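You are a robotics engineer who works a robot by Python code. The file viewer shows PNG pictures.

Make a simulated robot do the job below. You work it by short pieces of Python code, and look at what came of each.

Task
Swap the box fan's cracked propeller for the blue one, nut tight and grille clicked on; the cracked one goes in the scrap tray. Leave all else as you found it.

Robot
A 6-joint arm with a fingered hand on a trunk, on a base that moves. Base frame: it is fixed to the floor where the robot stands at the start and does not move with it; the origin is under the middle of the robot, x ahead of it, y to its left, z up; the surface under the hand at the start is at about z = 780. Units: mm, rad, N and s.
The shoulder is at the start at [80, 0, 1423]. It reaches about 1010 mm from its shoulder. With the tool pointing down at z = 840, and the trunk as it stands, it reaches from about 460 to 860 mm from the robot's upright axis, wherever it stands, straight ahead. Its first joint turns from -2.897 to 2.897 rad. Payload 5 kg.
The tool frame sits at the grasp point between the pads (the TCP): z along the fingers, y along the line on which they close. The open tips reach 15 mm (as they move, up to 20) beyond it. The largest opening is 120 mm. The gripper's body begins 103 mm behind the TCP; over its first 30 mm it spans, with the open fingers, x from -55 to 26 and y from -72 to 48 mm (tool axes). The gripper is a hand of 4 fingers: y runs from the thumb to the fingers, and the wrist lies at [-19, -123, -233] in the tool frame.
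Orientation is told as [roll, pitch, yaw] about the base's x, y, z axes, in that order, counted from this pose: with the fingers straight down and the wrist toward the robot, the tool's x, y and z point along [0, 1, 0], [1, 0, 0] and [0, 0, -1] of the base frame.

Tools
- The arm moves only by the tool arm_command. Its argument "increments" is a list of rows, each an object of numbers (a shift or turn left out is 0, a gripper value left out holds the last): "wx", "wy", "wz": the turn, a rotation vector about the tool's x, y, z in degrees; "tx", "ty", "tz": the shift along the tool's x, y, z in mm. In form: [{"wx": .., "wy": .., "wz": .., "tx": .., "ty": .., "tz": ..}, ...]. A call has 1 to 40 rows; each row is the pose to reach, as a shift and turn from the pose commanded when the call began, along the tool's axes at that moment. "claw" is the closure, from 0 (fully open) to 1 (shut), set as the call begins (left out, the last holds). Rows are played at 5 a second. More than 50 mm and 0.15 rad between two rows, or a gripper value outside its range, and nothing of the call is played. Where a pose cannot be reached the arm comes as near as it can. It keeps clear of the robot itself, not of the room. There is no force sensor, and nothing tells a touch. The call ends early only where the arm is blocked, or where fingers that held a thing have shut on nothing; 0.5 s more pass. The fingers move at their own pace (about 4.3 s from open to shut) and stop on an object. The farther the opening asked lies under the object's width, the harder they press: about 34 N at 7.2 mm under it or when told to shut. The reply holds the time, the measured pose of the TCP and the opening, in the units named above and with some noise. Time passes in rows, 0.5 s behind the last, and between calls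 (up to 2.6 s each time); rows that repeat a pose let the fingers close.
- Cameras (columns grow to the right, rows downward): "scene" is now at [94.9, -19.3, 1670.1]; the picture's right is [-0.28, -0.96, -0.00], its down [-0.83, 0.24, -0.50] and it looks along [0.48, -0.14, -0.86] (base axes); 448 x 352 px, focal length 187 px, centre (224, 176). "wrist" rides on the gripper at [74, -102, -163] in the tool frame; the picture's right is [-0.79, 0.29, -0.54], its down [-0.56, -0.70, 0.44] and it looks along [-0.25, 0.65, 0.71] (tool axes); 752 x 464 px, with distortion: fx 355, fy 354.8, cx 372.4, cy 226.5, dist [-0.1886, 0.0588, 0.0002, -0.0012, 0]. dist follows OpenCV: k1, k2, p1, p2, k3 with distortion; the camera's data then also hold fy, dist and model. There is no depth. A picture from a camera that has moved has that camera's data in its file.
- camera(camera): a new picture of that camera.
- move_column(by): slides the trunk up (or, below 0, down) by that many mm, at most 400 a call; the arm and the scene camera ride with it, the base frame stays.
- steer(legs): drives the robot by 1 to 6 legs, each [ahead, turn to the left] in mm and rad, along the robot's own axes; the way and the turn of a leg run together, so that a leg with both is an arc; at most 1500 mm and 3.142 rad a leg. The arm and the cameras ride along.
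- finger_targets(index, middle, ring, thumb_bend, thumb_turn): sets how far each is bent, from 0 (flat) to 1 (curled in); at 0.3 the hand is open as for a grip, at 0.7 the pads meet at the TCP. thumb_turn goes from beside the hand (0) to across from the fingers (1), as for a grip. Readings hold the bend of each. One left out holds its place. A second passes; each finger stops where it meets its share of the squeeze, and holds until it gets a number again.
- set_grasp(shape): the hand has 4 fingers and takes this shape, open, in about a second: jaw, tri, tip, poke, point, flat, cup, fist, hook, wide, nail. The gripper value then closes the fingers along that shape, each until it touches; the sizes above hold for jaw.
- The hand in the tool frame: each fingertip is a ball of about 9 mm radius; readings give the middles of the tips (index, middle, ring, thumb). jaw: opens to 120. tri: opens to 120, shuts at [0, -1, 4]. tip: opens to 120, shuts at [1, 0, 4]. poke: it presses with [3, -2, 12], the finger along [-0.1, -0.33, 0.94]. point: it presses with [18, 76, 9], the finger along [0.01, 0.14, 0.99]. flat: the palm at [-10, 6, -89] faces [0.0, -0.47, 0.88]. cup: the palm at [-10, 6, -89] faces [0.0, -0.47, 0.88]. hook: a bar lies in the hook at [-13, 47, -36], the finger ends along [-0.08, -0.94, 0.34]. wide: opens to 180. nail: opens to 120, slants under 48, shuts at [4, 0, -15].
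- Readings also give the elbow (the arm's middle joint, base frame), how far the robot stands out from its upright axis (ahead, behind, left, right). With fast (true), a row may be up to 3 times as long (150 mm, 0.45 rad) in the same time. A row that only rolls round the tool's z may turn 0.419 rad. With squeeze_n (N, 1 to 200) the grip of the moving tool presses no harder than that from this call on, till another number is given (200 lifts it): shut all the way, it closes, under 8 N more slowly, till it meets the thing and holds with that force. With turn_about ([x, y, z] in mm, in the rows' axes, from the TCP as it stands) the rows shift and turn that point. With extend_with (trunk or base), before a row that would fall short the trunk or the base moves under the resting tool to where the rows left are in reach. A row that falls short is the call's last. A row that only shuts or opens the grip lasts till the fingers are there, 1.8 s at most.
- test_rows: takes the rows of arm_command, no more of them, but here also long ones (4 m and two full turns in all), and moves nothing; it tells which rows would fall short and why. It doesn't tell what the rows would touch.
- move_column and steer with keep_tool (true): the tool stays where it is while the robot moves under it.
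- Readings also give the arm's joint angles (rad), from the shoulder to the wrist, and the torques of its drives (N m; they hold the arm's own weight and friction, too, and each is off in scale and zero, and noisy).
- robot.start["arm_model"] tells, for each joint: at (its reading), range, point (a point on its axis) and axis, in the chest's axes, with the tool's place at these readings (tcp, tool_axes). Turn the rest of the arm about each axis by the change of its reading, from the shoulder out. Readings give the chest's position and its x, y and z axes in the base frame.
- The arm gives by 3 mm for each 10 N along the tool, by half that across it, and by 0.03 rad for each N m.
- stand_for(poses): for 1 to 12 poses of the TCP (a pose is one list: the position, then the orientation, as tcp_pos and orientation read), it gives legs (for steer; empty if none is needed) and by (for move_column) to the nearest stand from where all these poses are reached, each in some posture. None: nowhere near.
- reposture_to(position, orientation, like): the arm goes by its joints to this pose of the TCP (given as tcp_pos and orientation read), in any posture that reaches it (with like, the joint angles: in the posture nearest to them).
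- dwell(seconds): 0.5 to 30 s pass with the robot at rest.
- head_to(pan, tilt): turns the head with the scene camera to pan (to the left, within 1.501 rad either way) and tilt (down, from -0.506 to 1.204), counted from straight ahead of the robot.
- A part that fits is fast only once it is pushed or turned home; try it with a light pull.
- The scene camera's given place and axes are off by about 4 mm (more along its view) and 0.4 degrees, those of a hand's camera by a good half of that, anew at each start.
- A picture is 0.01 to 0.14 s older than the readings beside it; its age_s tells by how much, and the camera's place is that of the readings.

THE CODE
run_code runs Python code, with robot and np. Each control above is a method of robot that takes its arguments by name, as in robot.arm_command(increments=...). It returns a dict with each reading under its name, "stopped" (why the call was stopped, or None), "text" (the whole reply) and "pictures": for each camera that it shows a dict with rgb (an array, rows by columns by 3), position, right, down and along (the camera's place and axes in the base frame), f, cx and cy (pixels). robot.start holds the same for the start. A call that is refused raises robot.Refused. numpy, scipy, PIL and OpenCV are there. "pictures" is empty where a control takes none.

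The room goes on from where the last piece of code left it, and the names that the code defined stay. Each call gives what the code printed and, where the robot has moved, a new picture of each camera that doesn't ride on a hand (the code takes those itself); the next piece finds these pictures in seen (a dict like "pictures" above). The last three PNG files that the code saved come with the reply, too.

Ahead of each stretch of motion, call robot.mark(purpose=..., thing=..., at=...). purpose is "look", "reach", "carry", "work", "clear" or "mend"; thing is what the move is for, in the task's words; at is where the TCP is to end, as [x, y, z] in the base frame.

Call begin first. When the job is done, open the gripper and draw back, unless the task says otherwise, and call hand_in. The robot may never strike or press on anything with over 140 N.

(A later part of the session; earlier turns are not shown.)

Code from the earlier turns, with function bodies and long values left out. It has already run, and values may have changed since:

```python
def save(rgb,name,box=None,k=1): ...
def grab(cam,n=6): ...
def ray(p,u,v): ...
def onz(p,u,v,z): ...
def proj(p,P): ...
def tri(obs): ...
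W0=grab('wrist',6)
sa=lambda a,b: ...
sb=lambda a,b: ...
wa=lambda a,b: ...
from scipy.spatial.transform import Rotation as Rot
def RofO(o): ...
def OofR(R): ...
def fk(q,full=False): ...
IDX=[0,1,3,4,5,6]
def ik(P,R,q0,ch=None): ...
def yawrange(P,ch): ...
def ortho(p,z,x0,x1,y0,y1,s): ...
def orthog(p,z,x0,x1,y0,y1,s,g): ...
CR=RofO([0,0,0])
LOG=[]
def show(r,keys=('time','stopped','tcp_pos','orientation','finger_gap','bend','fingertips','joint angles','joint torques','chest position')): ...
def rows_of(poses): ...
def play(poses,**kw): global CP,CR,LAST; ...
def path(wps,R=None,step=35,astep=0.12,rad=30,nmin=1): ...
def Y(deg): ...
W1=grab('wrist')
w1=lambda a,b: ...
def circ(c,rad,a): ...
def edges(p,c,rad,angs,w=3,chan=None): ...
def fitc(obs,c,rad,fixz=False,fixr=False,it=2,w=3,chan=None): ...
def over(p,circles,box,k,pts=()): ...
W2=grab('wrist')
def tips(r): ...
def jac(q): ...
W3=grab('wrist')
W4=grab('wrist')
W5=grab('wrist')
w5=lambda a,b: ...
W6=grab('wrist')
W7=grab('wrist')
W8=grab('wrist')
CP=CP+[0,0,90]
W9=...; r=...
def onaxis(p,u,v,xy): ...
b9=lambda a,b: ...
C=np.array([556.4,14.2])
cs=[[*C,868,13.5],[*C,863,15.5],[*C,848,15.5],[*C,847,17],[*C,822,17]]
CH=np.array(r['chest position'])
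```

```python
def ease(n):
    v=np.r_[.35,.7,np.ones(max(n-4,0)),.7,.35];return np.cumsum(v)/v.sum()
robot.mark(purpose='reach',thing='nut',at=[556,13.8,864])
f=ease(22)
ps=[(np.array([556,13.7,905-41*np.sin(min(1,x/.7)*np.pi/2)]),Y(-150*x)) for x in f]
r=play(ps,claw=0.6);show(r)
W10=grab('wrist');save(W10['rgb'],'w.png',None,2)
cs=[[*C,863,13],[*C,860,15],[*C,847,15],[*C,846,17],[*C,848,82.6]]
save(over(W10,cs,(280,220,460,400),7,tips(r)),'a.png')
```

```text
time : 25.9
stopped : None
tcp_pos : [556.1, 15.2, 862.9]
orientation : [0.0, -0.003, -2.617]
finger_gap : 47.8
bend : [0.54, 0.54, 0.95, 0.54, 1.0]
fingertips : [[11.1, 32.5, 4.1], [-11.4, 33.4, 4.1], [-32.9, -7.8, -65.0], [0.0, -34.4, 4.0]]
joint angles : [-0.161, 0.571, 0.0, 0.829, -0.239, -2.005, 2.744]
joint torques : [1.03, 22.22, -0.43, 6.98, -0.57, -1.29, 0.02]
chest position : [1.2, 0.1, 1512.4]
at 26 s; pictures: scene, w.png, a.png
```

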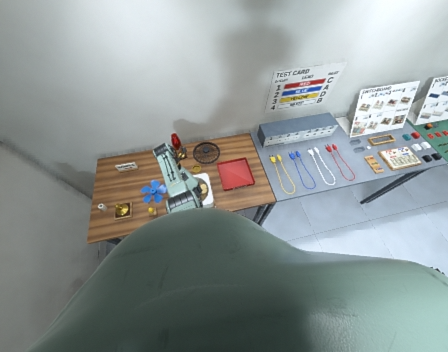

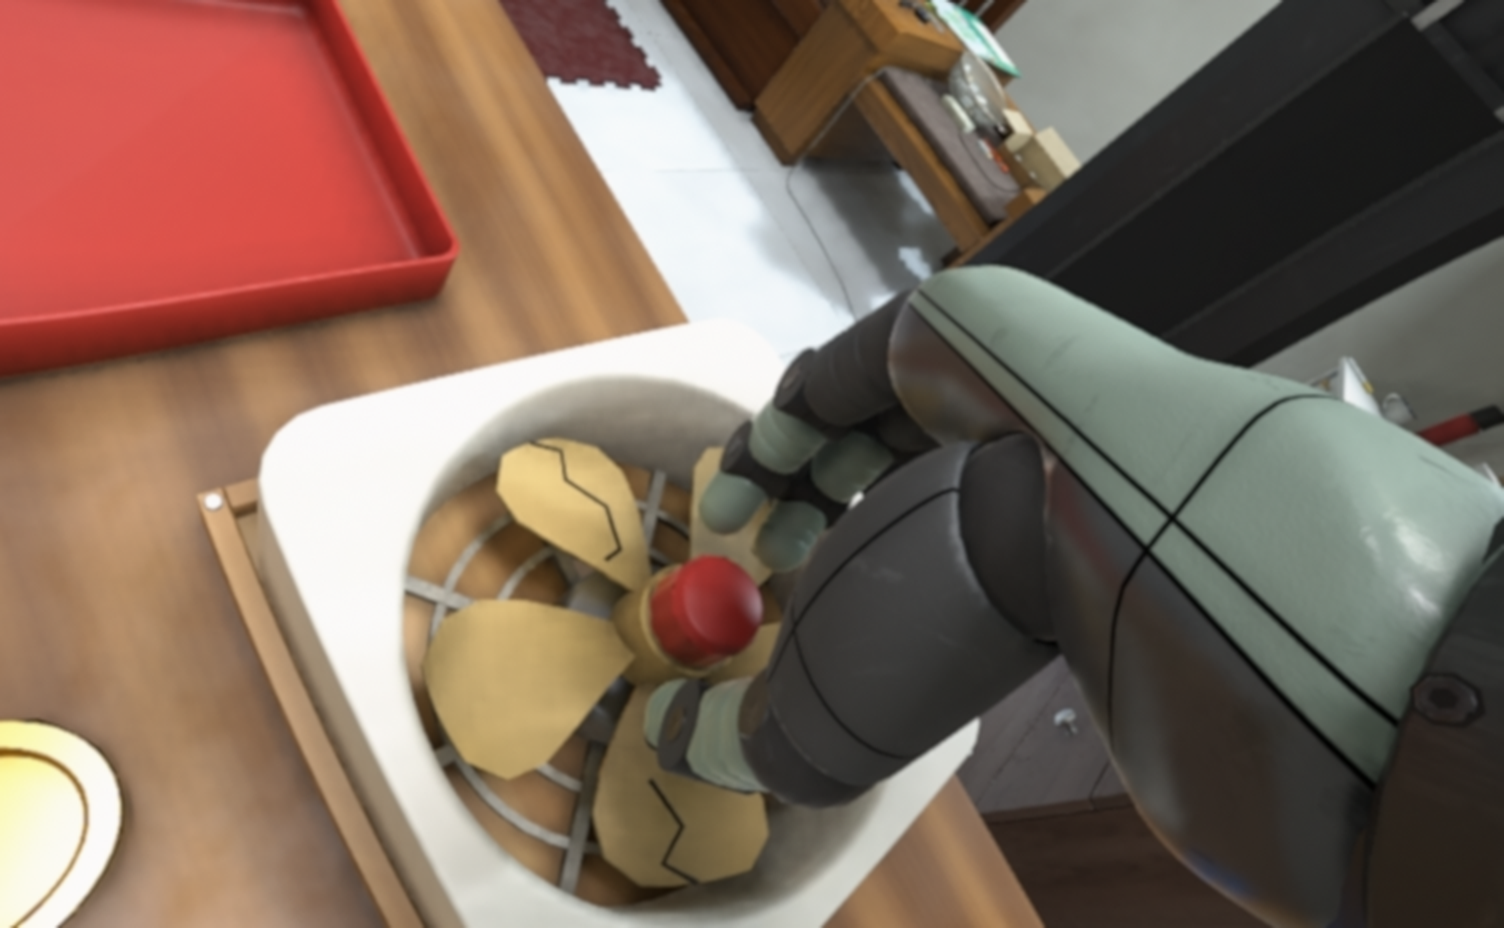

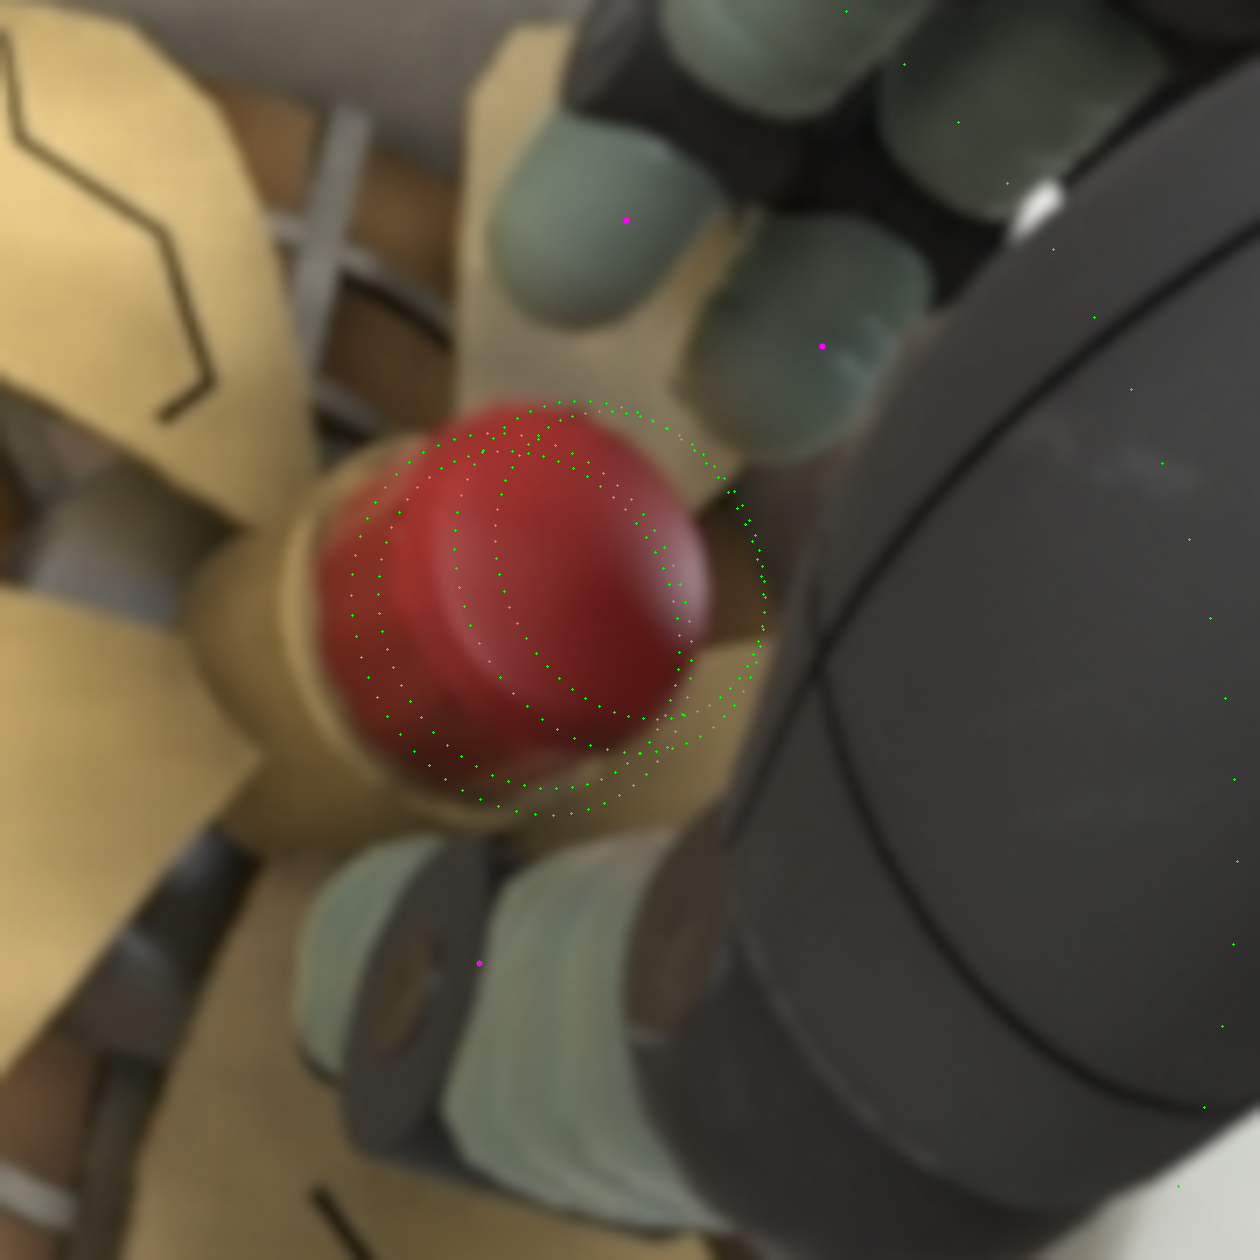

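```python
def toolpose(p):
    Rc=np.c_[p['right'],p['down'],p['along']]
    R=Rc@RCT.T
    return p['position']-R@PCT,R
# mount from readings
Ps=[];Rs=[]
pairs=[(W1,LOG[0][2]),(W2,LOG[1][2]),(W3,LOG[3][2]),(W4,LOG[4][2]),(W5,LOG[5][2]),(W6,LOG[6][2]),(W7,LOG[7][2]),(W9,LOG[8][2]),(W10,LOG[9][2])]
for p,rr in pairs:
    R=RofO(rr['orientation']);Ps.append(R.T@(p['position']-rr['tcp_pos']));Rs.append(R.T@np.c_[p['right'],p['down'],p['along']])
print(np.array(Ps))
PCT=np.mean(Ps,0);RCT=Rot.from_matrix(np.array(Rs)).mean().as_matrix()
for p,rr in pairs:
    P_,R_=toolpose(p);print(P_,np.degrees(OofR(R_)))
for z in (844,847,850):
    c0=onz(W10,280+480/7-.5,220+615/7-.5,z)
    print('nut bottom',fitc([(W10,np.arange(60,230,4)-150)],c0,15,w=3,it=3,fixz=True,chan=[.5,-1,.5]),fitc([(W9,np.arange(60,230,4))],[555,13,z],15,w=3,it=3,fixz=True,chan=[.5,-1,.5]))
    print('opening',fitc([(W10,np.arange(10,200,3)-150)],c0,82.6,w=5,it=3,fixz=True),fitc([(W9,np.arange(10,260,3))],[555,13,z],82.6,w=5,it=3,fixz=True))
w10=lambda a,b:(W10,a/2-.5,b/2-.5)
print('screw',tri([w10(213,501),wa(1201,556)]))
print('tray',tri([w10(453,252),wa(1140,962)]))
```

```text
[[  72.97 -103.14 -162.54]
 [  73.   -103.9  -163.51]
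 [  73.2  -103.7  -161.73]
 [  74.07 -103.03 -162.23]
 [  73.18 -104.19 -161.15]
 [  72.74 -103.08 -162.66]
 [  73.15 -102.39 -163.15]
 [  71.83 -103.63 -162.33]
 [  73.85 -100.97 -162.1 ]]
[560.15  17.03 984.79] [-0.15  0.06 -0.07]
[556.77  15.48 889.06] [ 0.   -0.13 -0.01]
[557.48  15.36 891.36] [ 0.09 -0.3   0.01]
[556.28  15.28 924.17] [-0.03 -0.06 -0.01]
[ 831.15 -119.83  843.74] [ 0.08  0.15 -9.06]
[ 834.08 -118.39  827.29] [ 0.18 -0.17 -8.98]
[ 833.21 -119.45  825.47] [ 0.06  0.1  -9.02]
[555.99  13.83 903.14] [-0.22 -0.02  0.08]
[554.53  13.42 862.68] [  -0.08   -0.15 -149.81]
nut bottom (array([559.99,  11.77, 844.  ,  15.11]), np.float64(0.08), 40) (array([556.31,  12.22, 844.  ,  14.91]), np.float64(0.13), 43)
opening (array([558.94,  11.98, 844.  ,  84.62]), np.float64(0.21), 60) (array([556.76,  11.47, 844.  ,  84.15]), np.float64(0.34), 81)
nut bottom (array([562.  ,  11.61, 847.  ,  14.85]), np.float64(0.1), 40) (array([554.88,  13.25, 847.  ,  14.69]), np.float64(0.13), 43)
opening (array([560.95,  11.83, 847.  ,  83.23]), np.float64(0.21), 60) (array([555.35,  12.49, 847.  ,  83.01]), np.float64(0.33), 81)
nut bottom (array([563.98,  11.45, 850.  ,  14.62]), np.float64(0.09), 40) (array([553.48,  14.27, 850.  ,  14.49]), np.float64(0.12), 43)
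opening (array([562.98,  11.66, 850.  ,  81.82]), np.float64(0.21), 60) (array([553.94,  13.52, 850.  ,  81.87]), np.float64(0.33), 81)
screw (array([653.49, -90.58, 794.31]), [array([5.2, 2.8]), array([ 2.4, -0. ])])
tray (array([ 541.05, -155.55,  804.14]), [array([3.1, 2.3]), array([ 2.6, -0. ])])
at 26 s; pictures: none, as the robot has not moved
```

```python
AXC=np.array([558.3,11.4])   # in commanded coordinates
GO=np.array([0,1.1,0])
def onax(z,yaw): R=Y(yaw);return (np.r_[AXC,z]-R@GO,R)
robot.mark(purpose='reach',thing='nut',at=[558.3,12,864.5])
r=play([onax(864,-150)]*5,claw=1.0,squeeze_n=34);show(r);print(tips(r))
W11=grab('wrist')
robot.mark(purpose='work',thing='nut',at=[558.3,12,865])
r=play([onax(864,-150+60*x) for x in ease(9)]);show(r);print(tips(r))
W12=grab('wrist');save(W12['rgb'],'w.png',None,2)
save(np.hstack([over(W11,[],(300,240,420,360),6),over(W12,[],(300,240,420,360),6)]),'a.png')
```

```text
time : 27.5
stopped : None
tcp_pos : [558.7, 12.5, 862.0]
orientation : [0.001, -0.001, -2.616]
finger_gap : 21.4
bend : [0.63, 0.64, 0.96, 0.62, 1.0]
fingertips : [[11.6, 18.3, 4.5], [-11.4, 17.6, 5.1], [-33.2, -7.8, -67.3], [0.6, -22.2, 3.2]]
joint angles : [-0.157, 0.579, 0.0, 0.815, -0.241, -1.997, 2.742]
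joint torques : [0.16, 23.42, -0.41, 6.93, -0.68, -1.32, 0.1]
chest position : [1.3, 0.1, 1512.4]
[[548.69  -6.72 857.53]
 [537.75  13.52 856.91]
 [548.81  45.22 929.26]
 [578.2   23.11 858.78]]
time : 30.0
stopped : None
tcp_pos : [560.2, 13.2, 863.1]
orientation : [-0.005, -0.005, -1.568]
finger_gap : 17.6
bend : [0.64, 0.65, 1.0, 0.63, 1.0]
fingertips : [[11.6, 18.3, 4.5], [-12.9, 16.2, 4.3], [-32.4, -5.1, -78.2], [0.8, -20.5, 3.0]]
joint angles : [-0.29, 0.255, 0.0, 1.332, -0.632, -1.759, 1.785]
joint torques : [-0.79, 16.24, -0.48, 8.87, -0.9, -0.56, -0.02]
chest position : [1.5, -0.2, 1512.4]
[[571.83  -5.09 858.63]
 [547.32  -3.06 858.95]
 [528.18  18.6  941.43]
 [560.93  33.69 859.99]]
at 30 s; pictures: scene, w.png, a.png
```

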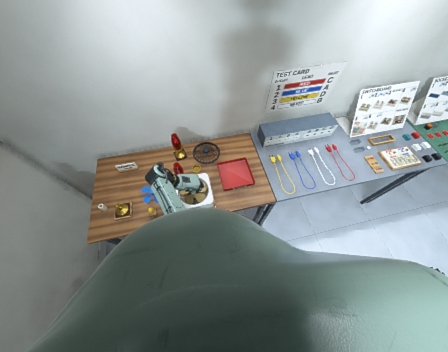

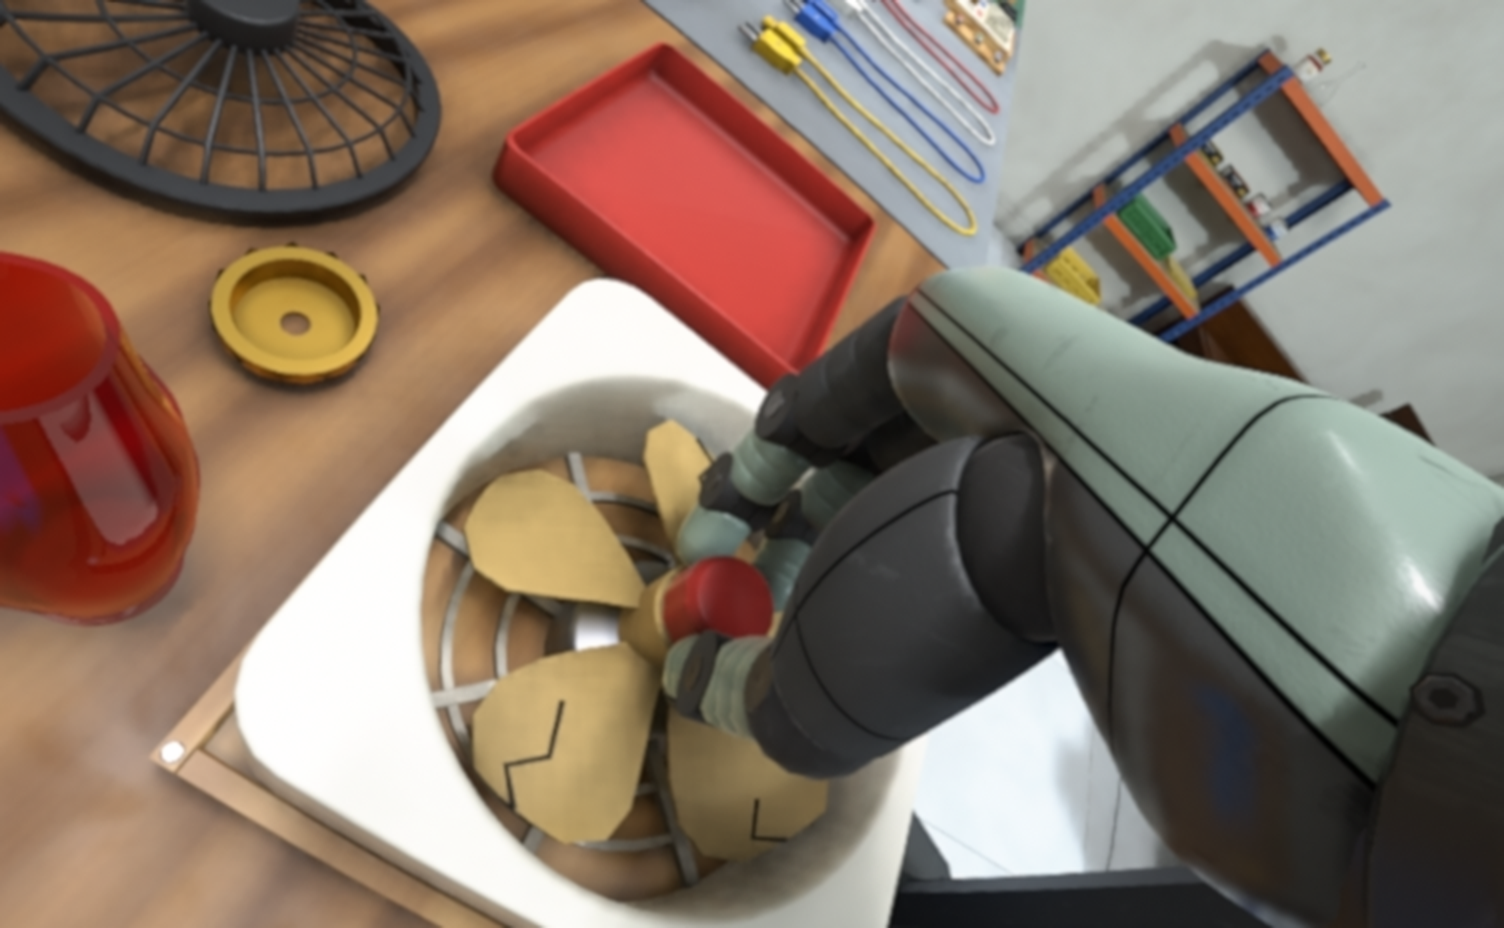

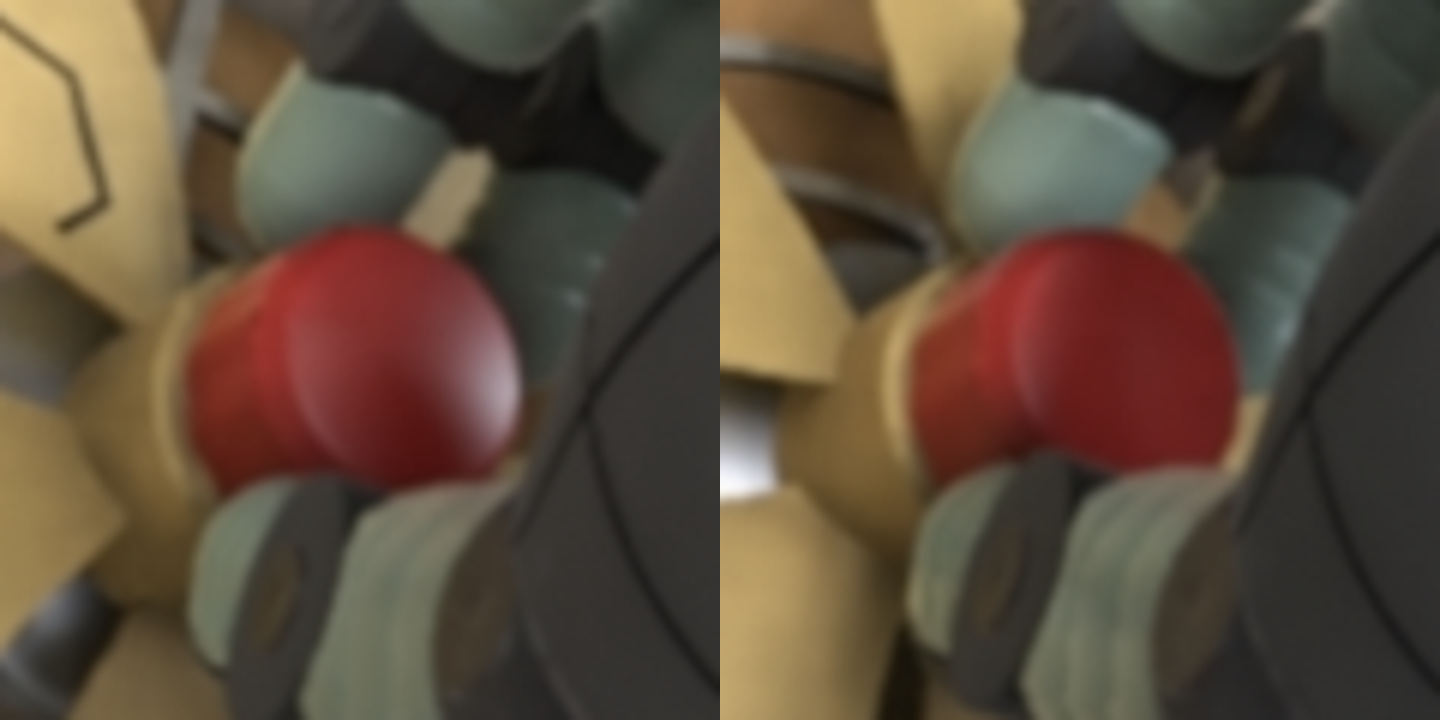

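```python
robot.mark(purpose='work',thing='nut',at=[558.5,12,868])
AXC=np.array([558.8,11.4])
r=play([onax(864.5+4*x,-90+250*x) for x in ease(33)]);show(r);print(tips(r))
W13=grab('wrist');save(W13['rgb'],'w.png',None,2)
save(np.hstack([over(W11,[],(300,240,420,360),6),over(W13,[],(300,240,420,360),6)]),'a.png')
```

```text
time : 37.1
stopped : None
tcp_pos : [560.2, 12.1, 865.3]
orientation : [0.004, -0.007, 2.798]
finger_gap : 16.0
bend : [0.64, 0.64, 1.0, 0.62, 1.0]
fingertips : [[11.2, 17.7, 5.4], [-8.9, 18.2, 5.7], [-32.4, -5.1, -78.2], [-2.6, -21.8, 3.3]]
joint angles : [0.019, 0.672, 0.0, 0.651, 0.209, -1.943, -2.801]
joint torques : [0.99, 28.96, -0.44, 8.95, 0.49, -2.27, 0.17]
chest position : [1.8, 0.1, 1512.4]
[[539.72   7.51 860.07]
 [546.02  26.6  859.69]
 [576.54  41.   943.33]
 [581.57   7.2  861.84]]
at 37 s; pictures: scene, w.png, a.png
```

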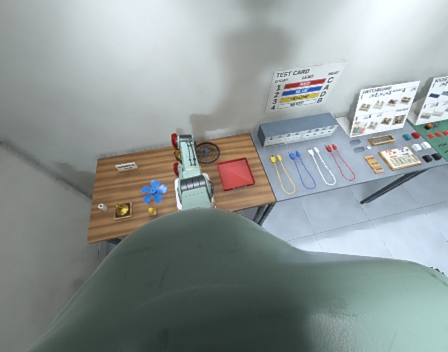

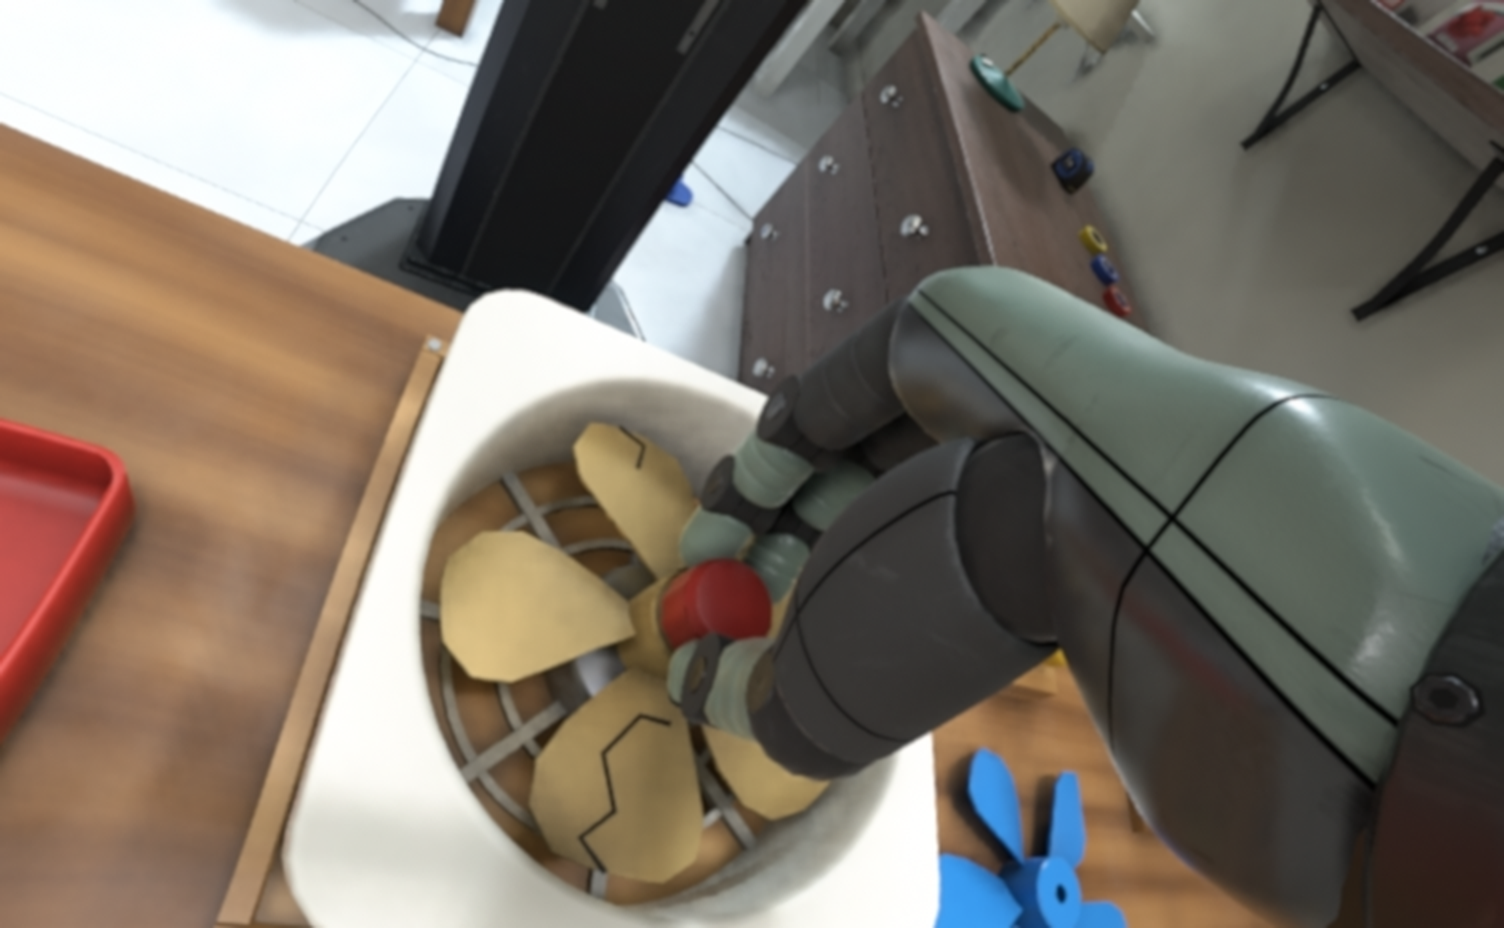

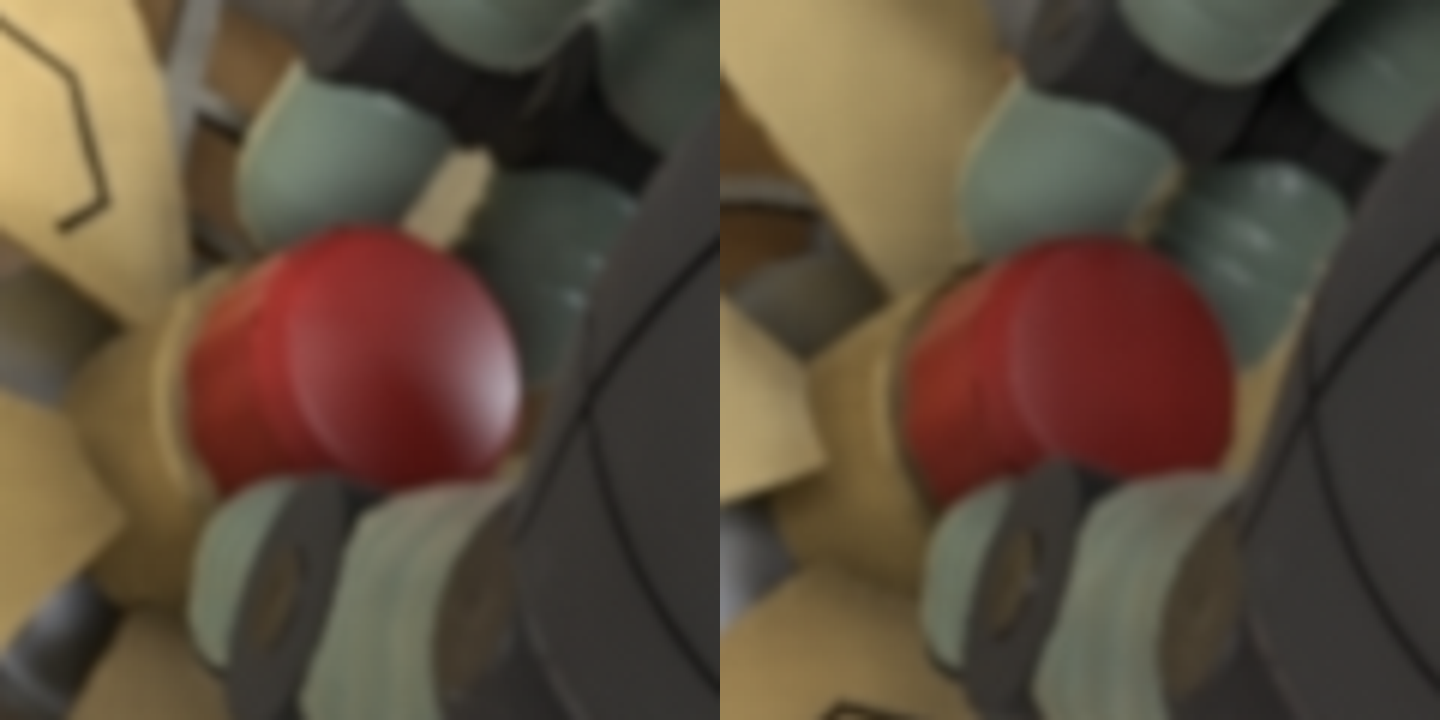

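```python
robot.mark(purpose='reach',thing='nut',at=[559,12,867])
r=play([(CP.copy(),CR)],claw=0.66);show(r,('time','tcp_pos','finger_gap','joint torques'))
W14=grab('wrist');FREE14=r
Pc=CP.copy()
ps=[(Pc,Y(160-300*x)) for x in ease(22)]
ps+= [onax(866.5,-140)]
t=robot.test_rows(increments=rows_of(ps))['text'];print(t)
if t.startswith('every'):
    r=play(ps);show(r)
    W15=grab('wrist')
    save(np.hstack([over(W14,[],(300,240,420,360),6),over(W15,[],(300,240,420,360),6)]),'a.png')
```

```text
time : 38.7
tcp_pos : [560.7, 11.7, 868.2]
finger_gap : 42.1
joint torques : [0.26, 23.84, -0.51, 6.78, 0.37, -1.29, 0.01]
would fall short: row 14, 15, 16, 17, 18, 19, 20, 21, 22, 23 (row 14: joint 5, 6 at its end (1 is at the shoulder); short by 1.0 mm and 2.618 rad; another posture of the arm reaches the last pose; with extend_with the robot looks for a place from which the rows are in reach)
fingertips at the last pose, as now bent (base frame): [[544.0, -15.0, 862.0], [530.0, 2.0, 862.0], [545.0, 44.0, 932.0], [584.0, 33.0, 862.0]]
at 39 s; pictures: scene
```

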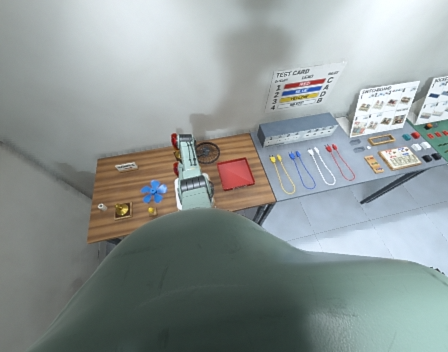

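```python
def rows_of(poses):
    rows=[];prev=np.zeros(3)
    for P,R in poses:
        t=CR.T@(np.array(P,float)-CP);w=np.degrees(Rot.from_matrix(CR.T@R).as_rotvec())
        n=np.linalg.norm(w)
        if n>1e-6:
            w2=w*(n-360)/n
            if np.linalg.norm(w2-prev)<np.linalg.norm(w-prev): w=w2
        prev=w;t=np.round(t,4);w=np.round(w,5)
        rows.append(dict(tx=float(t[0]),ty=float(t[1]),tz=float(t[2]),wx=float(w[0]),wy=float(w[1]),wz=float(w[2])))
    return rows
ps=[(Pc,Y(160-296*x)) for x in ease(22)]+[onax(866.5,-140)]
t=robot.test_rows(increments=rows_of(ps))['text'];print(t)
if t.startswith('every'):
    r=play(ps);show(r);FREE15=r
    W15=grab('wrist')
    save(np.hstack([over(W14,[],(300,240,420,360),6),over(W15,[],(300,240,420,360),6)]),'a.png')
```

```text
every row is in reach
fingertips at the last pose, as now bent (base frame): [[544.0, -15.0, 862.0], [530.0, 2.0, 862.0], [545.0, 44.0, 932.0], [584.0, 33.0, 862.0]]
time : 44.0
stopped : None
tcp_pos : [560.1, 13.0, 866.3]
orientation : [0.001, 0.0, -2.442]
finger_gap : 41.6
bend : [0.56, 0.56, 0.95, 0.57, 1.0]
fingertips : [[11.2, 29.0, 5.1], [-11.6, 29.5, 4.0], [-32.2, -8.8, -66.2], [0.2, -30.5, 3.5]]
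joint angles : [-0.188, 0.532, 0.0, 0.906, -0.33, -1.998, 2.581]
joint torques : [0.17, 22.54, -0.32, 7.18, -0.61, -1.0, 0.03]
chest position : [1.0, -0.1, 1512.4]
at 44 s; pictures: scene, a.png
```

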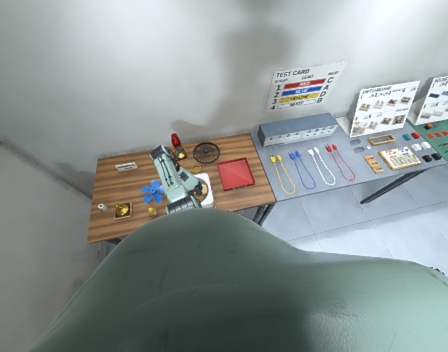

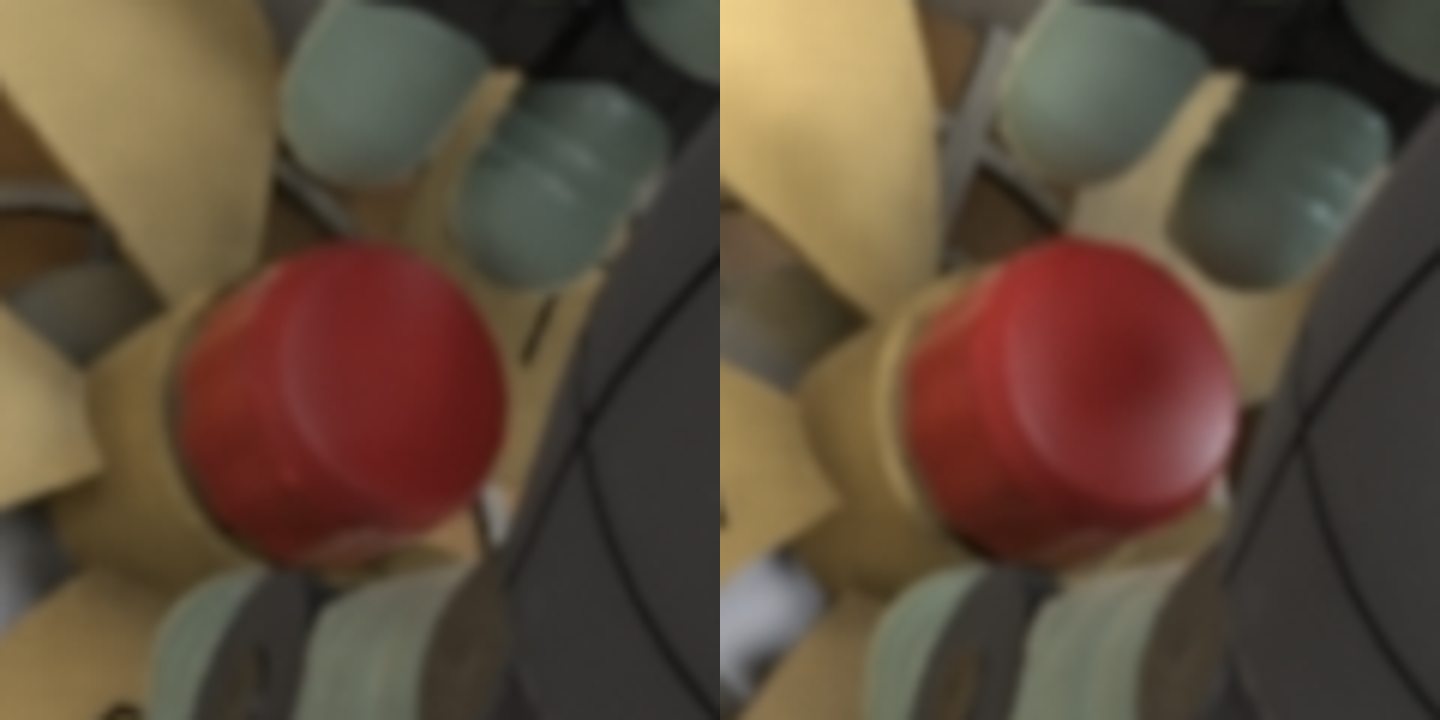

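```python
robot.mark(purpose='work',thing='nut',at=[559,12,872])
r=play([(CP.copy(),CR)],claw=1.0,squeeze_n=25);show(r,('time','tcp_pos','finger_gap','joint torques'))
W16=grab('wrist')
r=play([onax(866.5+5*x,-140+140*x) for x in ease(20)]);show(r)
W17=grab('wrist')
save(np.hstack([over(W16,[],(300,240,420,360),6),over(W17,[],(300,240,420,360),6)]),'a.png')
# gravity model
def greg(q):
    def U(q):
        p,R,pts=fk(q,True);return np.r_[pts[3][2]/1000,pts[5][2]/1000,R[2,:]]
    u0=U(np.array(q,float));G=np.zeros((7,5))
    for i in IDX:
        d=np.array(q,float);d[i]+=1e-5;G[i]=(U(d)-u0)/1e-5
    return np.c_[G[IDX],np.eye(6)]
FREE=[robot.start,LOG[0][2],LOG[7][2],LOG[8][2],LOG[9][2],FREE14,FREE15]
SIG=np.array([.4,.7,.4,.1,.1,.04])
def fitg():
    global GP
    X=np.vstack([greg(f['joint angles'])/SIG[:,None] for f in FREE]);y=np.concatenate([np.array(f['joint torques'])[IDX]/SIG for f in FREE])
    GP=np.linalg.lstsq(X,y,rcond=None)[0];return ((X@GP-y).reshape(-1,6)*SIG)
print(fitg())
def force(r):
    t=np.array(r['joint torques'])[IDX]-greg(r['joint angles'])@GP
    J=jac(r['joint angles'])[[0,1,2,5]][:,IDX]
    return -np.linalg.lstsq(J.T/SIG[:,None],t/SIG,rcond=None)[0]
for i,l in enumerate(LOG):print(i,l[0],np.array(l[2]['tcp_pos'])-l[0],'F on hand, Mz',force(l[2]))
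```

```text
time : 45.9
tcp_pos : [560.3, 13.4, 866.0]
finger_gap : 21.8
joint torques : [0.9, 21.33, -0.48, 7.68, -0.74, -1.39, 0.08]
time : 50.3
stopped : None
tcp_pos : [559.4, 13.9, 867.7]
orientation : [-0.002, 0.0, 0.004]
finger_gap : 20.4
bend : [0.64, 0.64, 1.0, 0.62, 1.0]
fingertips : [[11.1, 18.6, 4.3], [-11.1, 19.1, 4.6], [-33.0, -5.0, -76.7], [-1.1, -20.1, 2.5]]
joint angles : [0.017, -0.063, 0.0, 1.737, 0.012, -1.026, -0.024]
joint torques : [0.25, 17.19, -0.54, 14.74, 0.63, 3.1, 0.18]
chest position : [0.6, -0.3, 1512.0]
[[ 0.06 -0.05 -0.04  0.07 -0.07 -0.01]
 [-0.08  0.24 -0.13 -0.07 -0.09  0.03]
 [ 0.12 -0.48  0.11  0.05  0.05 -0.01]
 [-0.24 -0.19 -0.3  -0.05  0.09  0.  ]
 [-0.49  0.48  0.14  0.06  0.09 -0.01]
 [ 0.28  0.43  0.07  0.04 -0.01  0.01]
 [ 0.37 -0.43  0.14 -0.09 -0.06 -0.02]]
0 [561.  16. 985.] [-0.8  1.3 -0.4] F on hand, Mz [-0.28 -0.07 -0.12 -0.05]
1 [557.   14.  887.5] [0.6 1.7 0.4] F on hand, Mz [ 0.73 -0.31  3.21  0.06]
2 [556.3  13.3 883.5] [4.1 1.4 6.7] F on hand, Mz [ 4.94  0.11 12.45  0.08]
3 [556.3  13.3 890. ] [1.8 1.6 2.2] F on hand, Mz [ 1.37 -0.17  4.19  0.14]
4 [556.5  13.5 925. ] [-0.4  1.2 -0.9] F on hand, Mz [ 0.04 -0.19 -0.34  0.02]
5 [ 832. -120.  845.] [0.4 0.1 0. ] F on hand, Mz [-0.1   0.05  0.12  0.08]
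6 [ 833. -120.  826.] [1.  1.9 1. ] F on hand, Mz [0.24 0.35 2.47 0.13]
7 [ 833. -120.  826.] [-0.4  0.7 -1.3] F on hand, Mz [ 0.46 -0.02 -0.47  0.01]
8 [556.   13.5 905. ] [ 0.4  1.2 -1.7] F on hand, Mz [ 0.98  0.01 -1.18 -0.  ]
9 [556.   13.7 864. ] [ 0.1  1.5 -1.1] F on hand, Mz [ 0.46  0.51  0.31 -0.  ]
10 [559.25  11.95 864.  ] [-0.55  0.55 -2.  ] F on hand, Mz [ 0.06  0.25 -0.95  0.07]
11 [558.3  12.5 864. ] [ 1.9  0.7 -0.9] F on hand, Mz [ 1.85 -2.41 -1.73  0.09]
12 [559.83  11.02 868.5 ] [ 0.37  1.08 -3.2 ] F on hand, Mz [-0.69  0.57 -9.12  0.06]
13 [559.83  11.02 868.5 ] [ 0.87  0.68 -0.3 ] F on hand, Mz [ 0.2  -0.01  0.47 -0.02]
14 [559.64  12.11 866.5 ] [ 0.46  0.89 -0.2 ] F on hand, Mz [-0.24 -0.48  0.02  0.04]
15 [559.64  12.11 866.5 ] [ 0.66  1.29 -0.5 ] F on hand, Mz [ 0.86  0.25 -0.79  0.08]
16 [557.7  11.4 871.5] [ 1.7  2.5 -3.8] F on hand, Mz [-2.36 -0.93 -8.86 -0.  ]
at 50 s; pictures: scene, a.png
```

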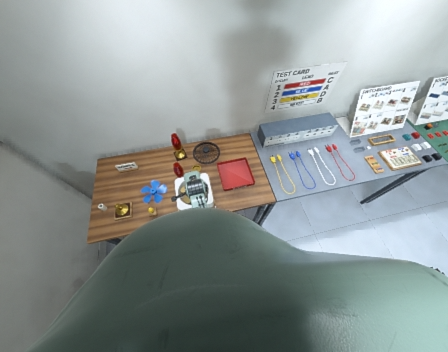

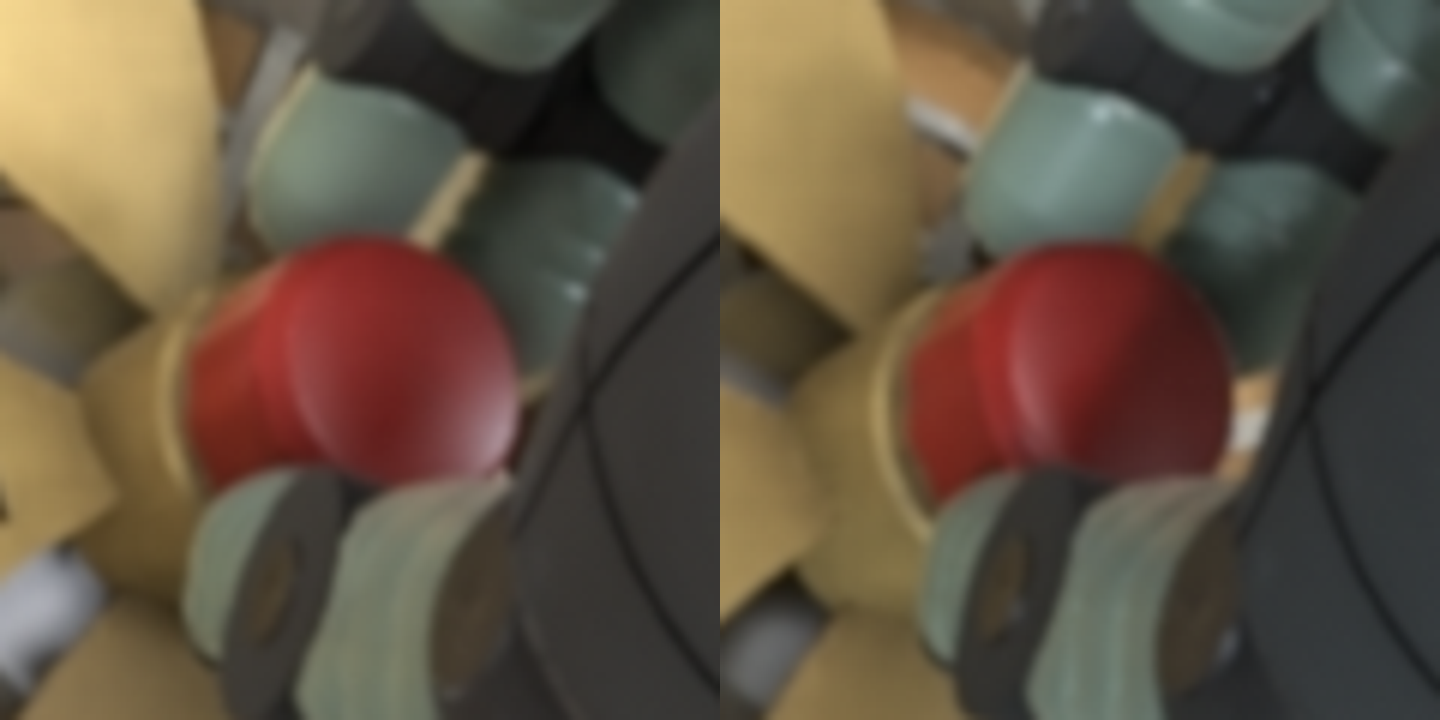

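```python
def st(r): print('t',r['time'],'stop',r['stopped'],'cmd',CP,'tcp',r['tcp_pos'],'err',np.array(r['tcp_pos'])-CP,'ori',np.degrees(r['orientation']),'gap',r['finger_gap'],'F,Mz',force(r),'ch',r['chest position'][2])
AXC=np.array([559.3,11.9])
r=play([onax(871.5+.8*x,160*x) for x in ease(22)]);st(r)
W18=grab('wrist')
save(np.hstack([over(W13,[],(300,240,420,360),6),over(W18,[],(300,240,420,360),6)]),'a.png')
```

```text
t 55.0 stop None cmd [560.33  11.52 872.3 ] tcp [561.7, 13.1, 868.0] err [ 1.37  1.58 -4.3 ] ori [ -0.17  -0.06 160.2 ] gap 19.1 F,Mz [ -0.95  -3.   -12.21  -0.01] ch 1512.5
at 55 s; pictures: scene, a.png
```

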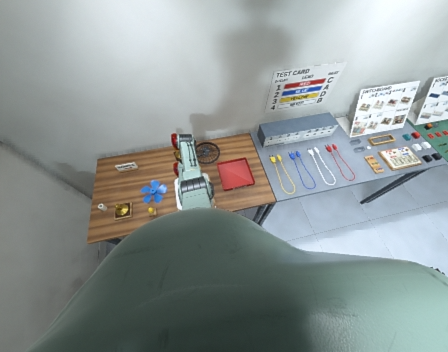

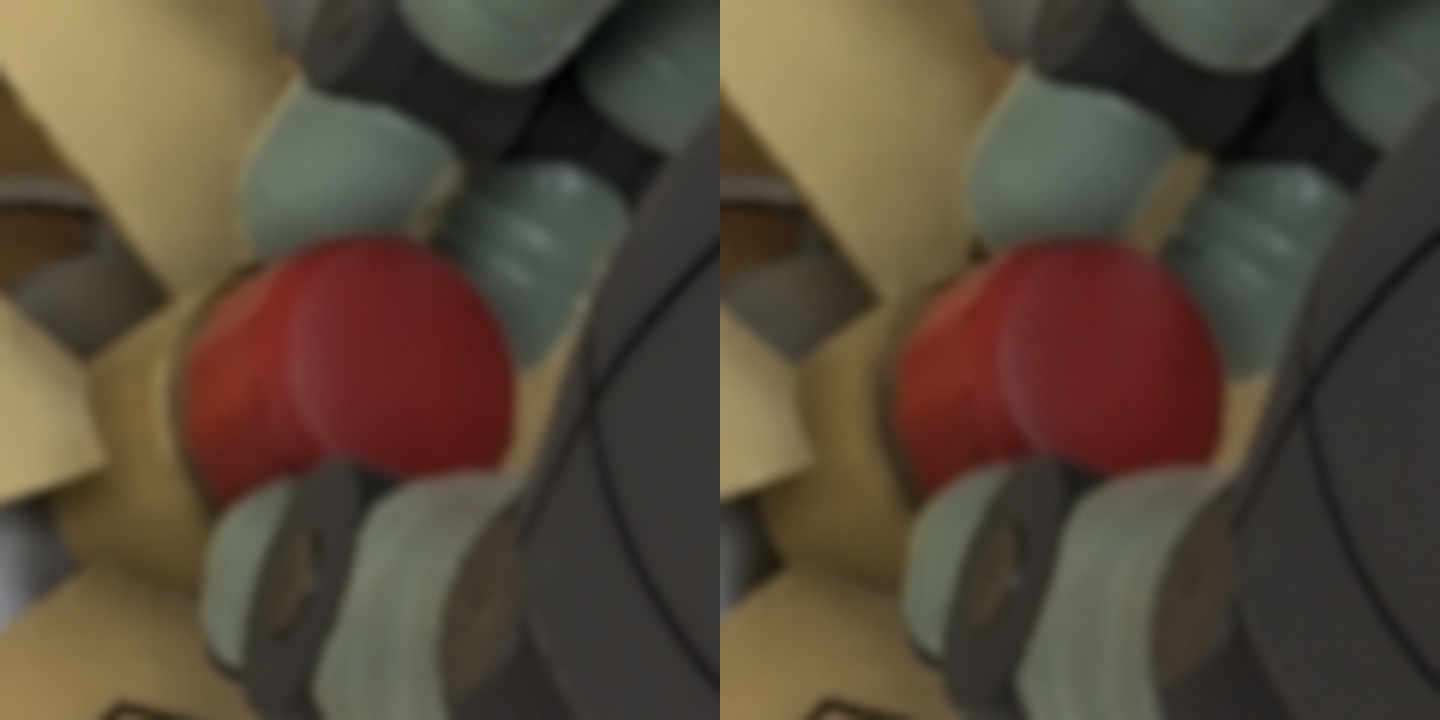

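```python
robot.mark(purpose='reach',thing='nut',at=[559,12,868])
AXC=np.array([559.3,11.7])
r=play([onax(869,160)]*2,claw=0.66);st(r)
W19=grab('wrist')
Pc=CP.copy()
ps=[(Pc,Y(160-296*x)) for x in ease(22)]+[onax(867.5,-140)]
if r['finger_gap']>28:
    r=play(ps);st(r);FREE.append(r)
    W20=grab('wrist')
    save(np.vstack([np.hstack([over(W14,[],(290,250,400,350),6),over(W19,[],(290,250,400,350),6)]),np.hstack([over(W15,[],(290,250,400,350),6),over(W20,[],(290,250,400,350),6)])]),'a.png')
def nutrise(p,z0=847):
    P_,R_=toolpose(p);yaw=np.degrees(OofR(R_))[2]
    c0=np.r_[559,12.3,847]+R_@[1.5,-3.3,0]
    o=fitc([(p,np.arange(20,190,3)+yaw)],c0,83,w=5,it=3,fixz=True)[0]
    n=fitc([(p,np.arange(70,160,3)+yaw)],[o[0],o[1],z0],14.8,w=3,it=3,fixz=True,fixr=True,chan=[.5,-1,.5])[0]
    u=proj(p,n[:3])[0]
    return o[:2],onaxis(p,u[0],u[1],o[:2])-[o[0],o[1],847]
for n,p in [('W9',W9),('W10',W10),('W12',W12),('W14',W14),('W15',W15),('W17',W17),('W19',W19),('W20',W20)]:print(n,nutrise(p,848))
```

```text
t 56.0 stop None cmd [560.33  11.32 869.  ] tcp [560.2, 14.0, 868.1] err [-0.13  2.68 -0.9 ] ori [  0.06   0.   159.91] gap 32.5 F,Mz [ 0.23  0.19 -0.43  0.06] ch 1513.5
t 61.4 stop None cmd [560.14  12.41 867.5 ] tcp [561.0, 12.3, 867.3] err [ 0.86 -0.11 -0.2 ] ori [   0.29   -0.23 -140.03] gap 41.6 F,Mz [ 0.09 -0.29  0.2  -0.03] ch 1513.4
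W9 (array([555.43,  13.34]), array([-0.3 , -0.41, -0.26]))
W10 (array([561.33,  11.54]), array([ 0.01,  0.18, -0.96]))
W12 (array([561.09,  14.28]), array([-0.35,  0.25, -1.1 ]))
W14 (array([559.62,   9.7 ]), array([ 0.21,  0.15, -1.5 ]))
W15 (array([561.81,  10.78]), array([-0.02,  0.2 , -0.53]))
W17 (array([557.22,  14.  ]), array([-0.3 , -0.42,  0.52]))
W19 (array([561.11,  11.25]), array([ 0.41,  0.28, -0.58]))
W20 (array([562.29,  11.51]), array([-0.02,  0.18,  0.57]))
at 61 s; pictures: scene, a.png
```

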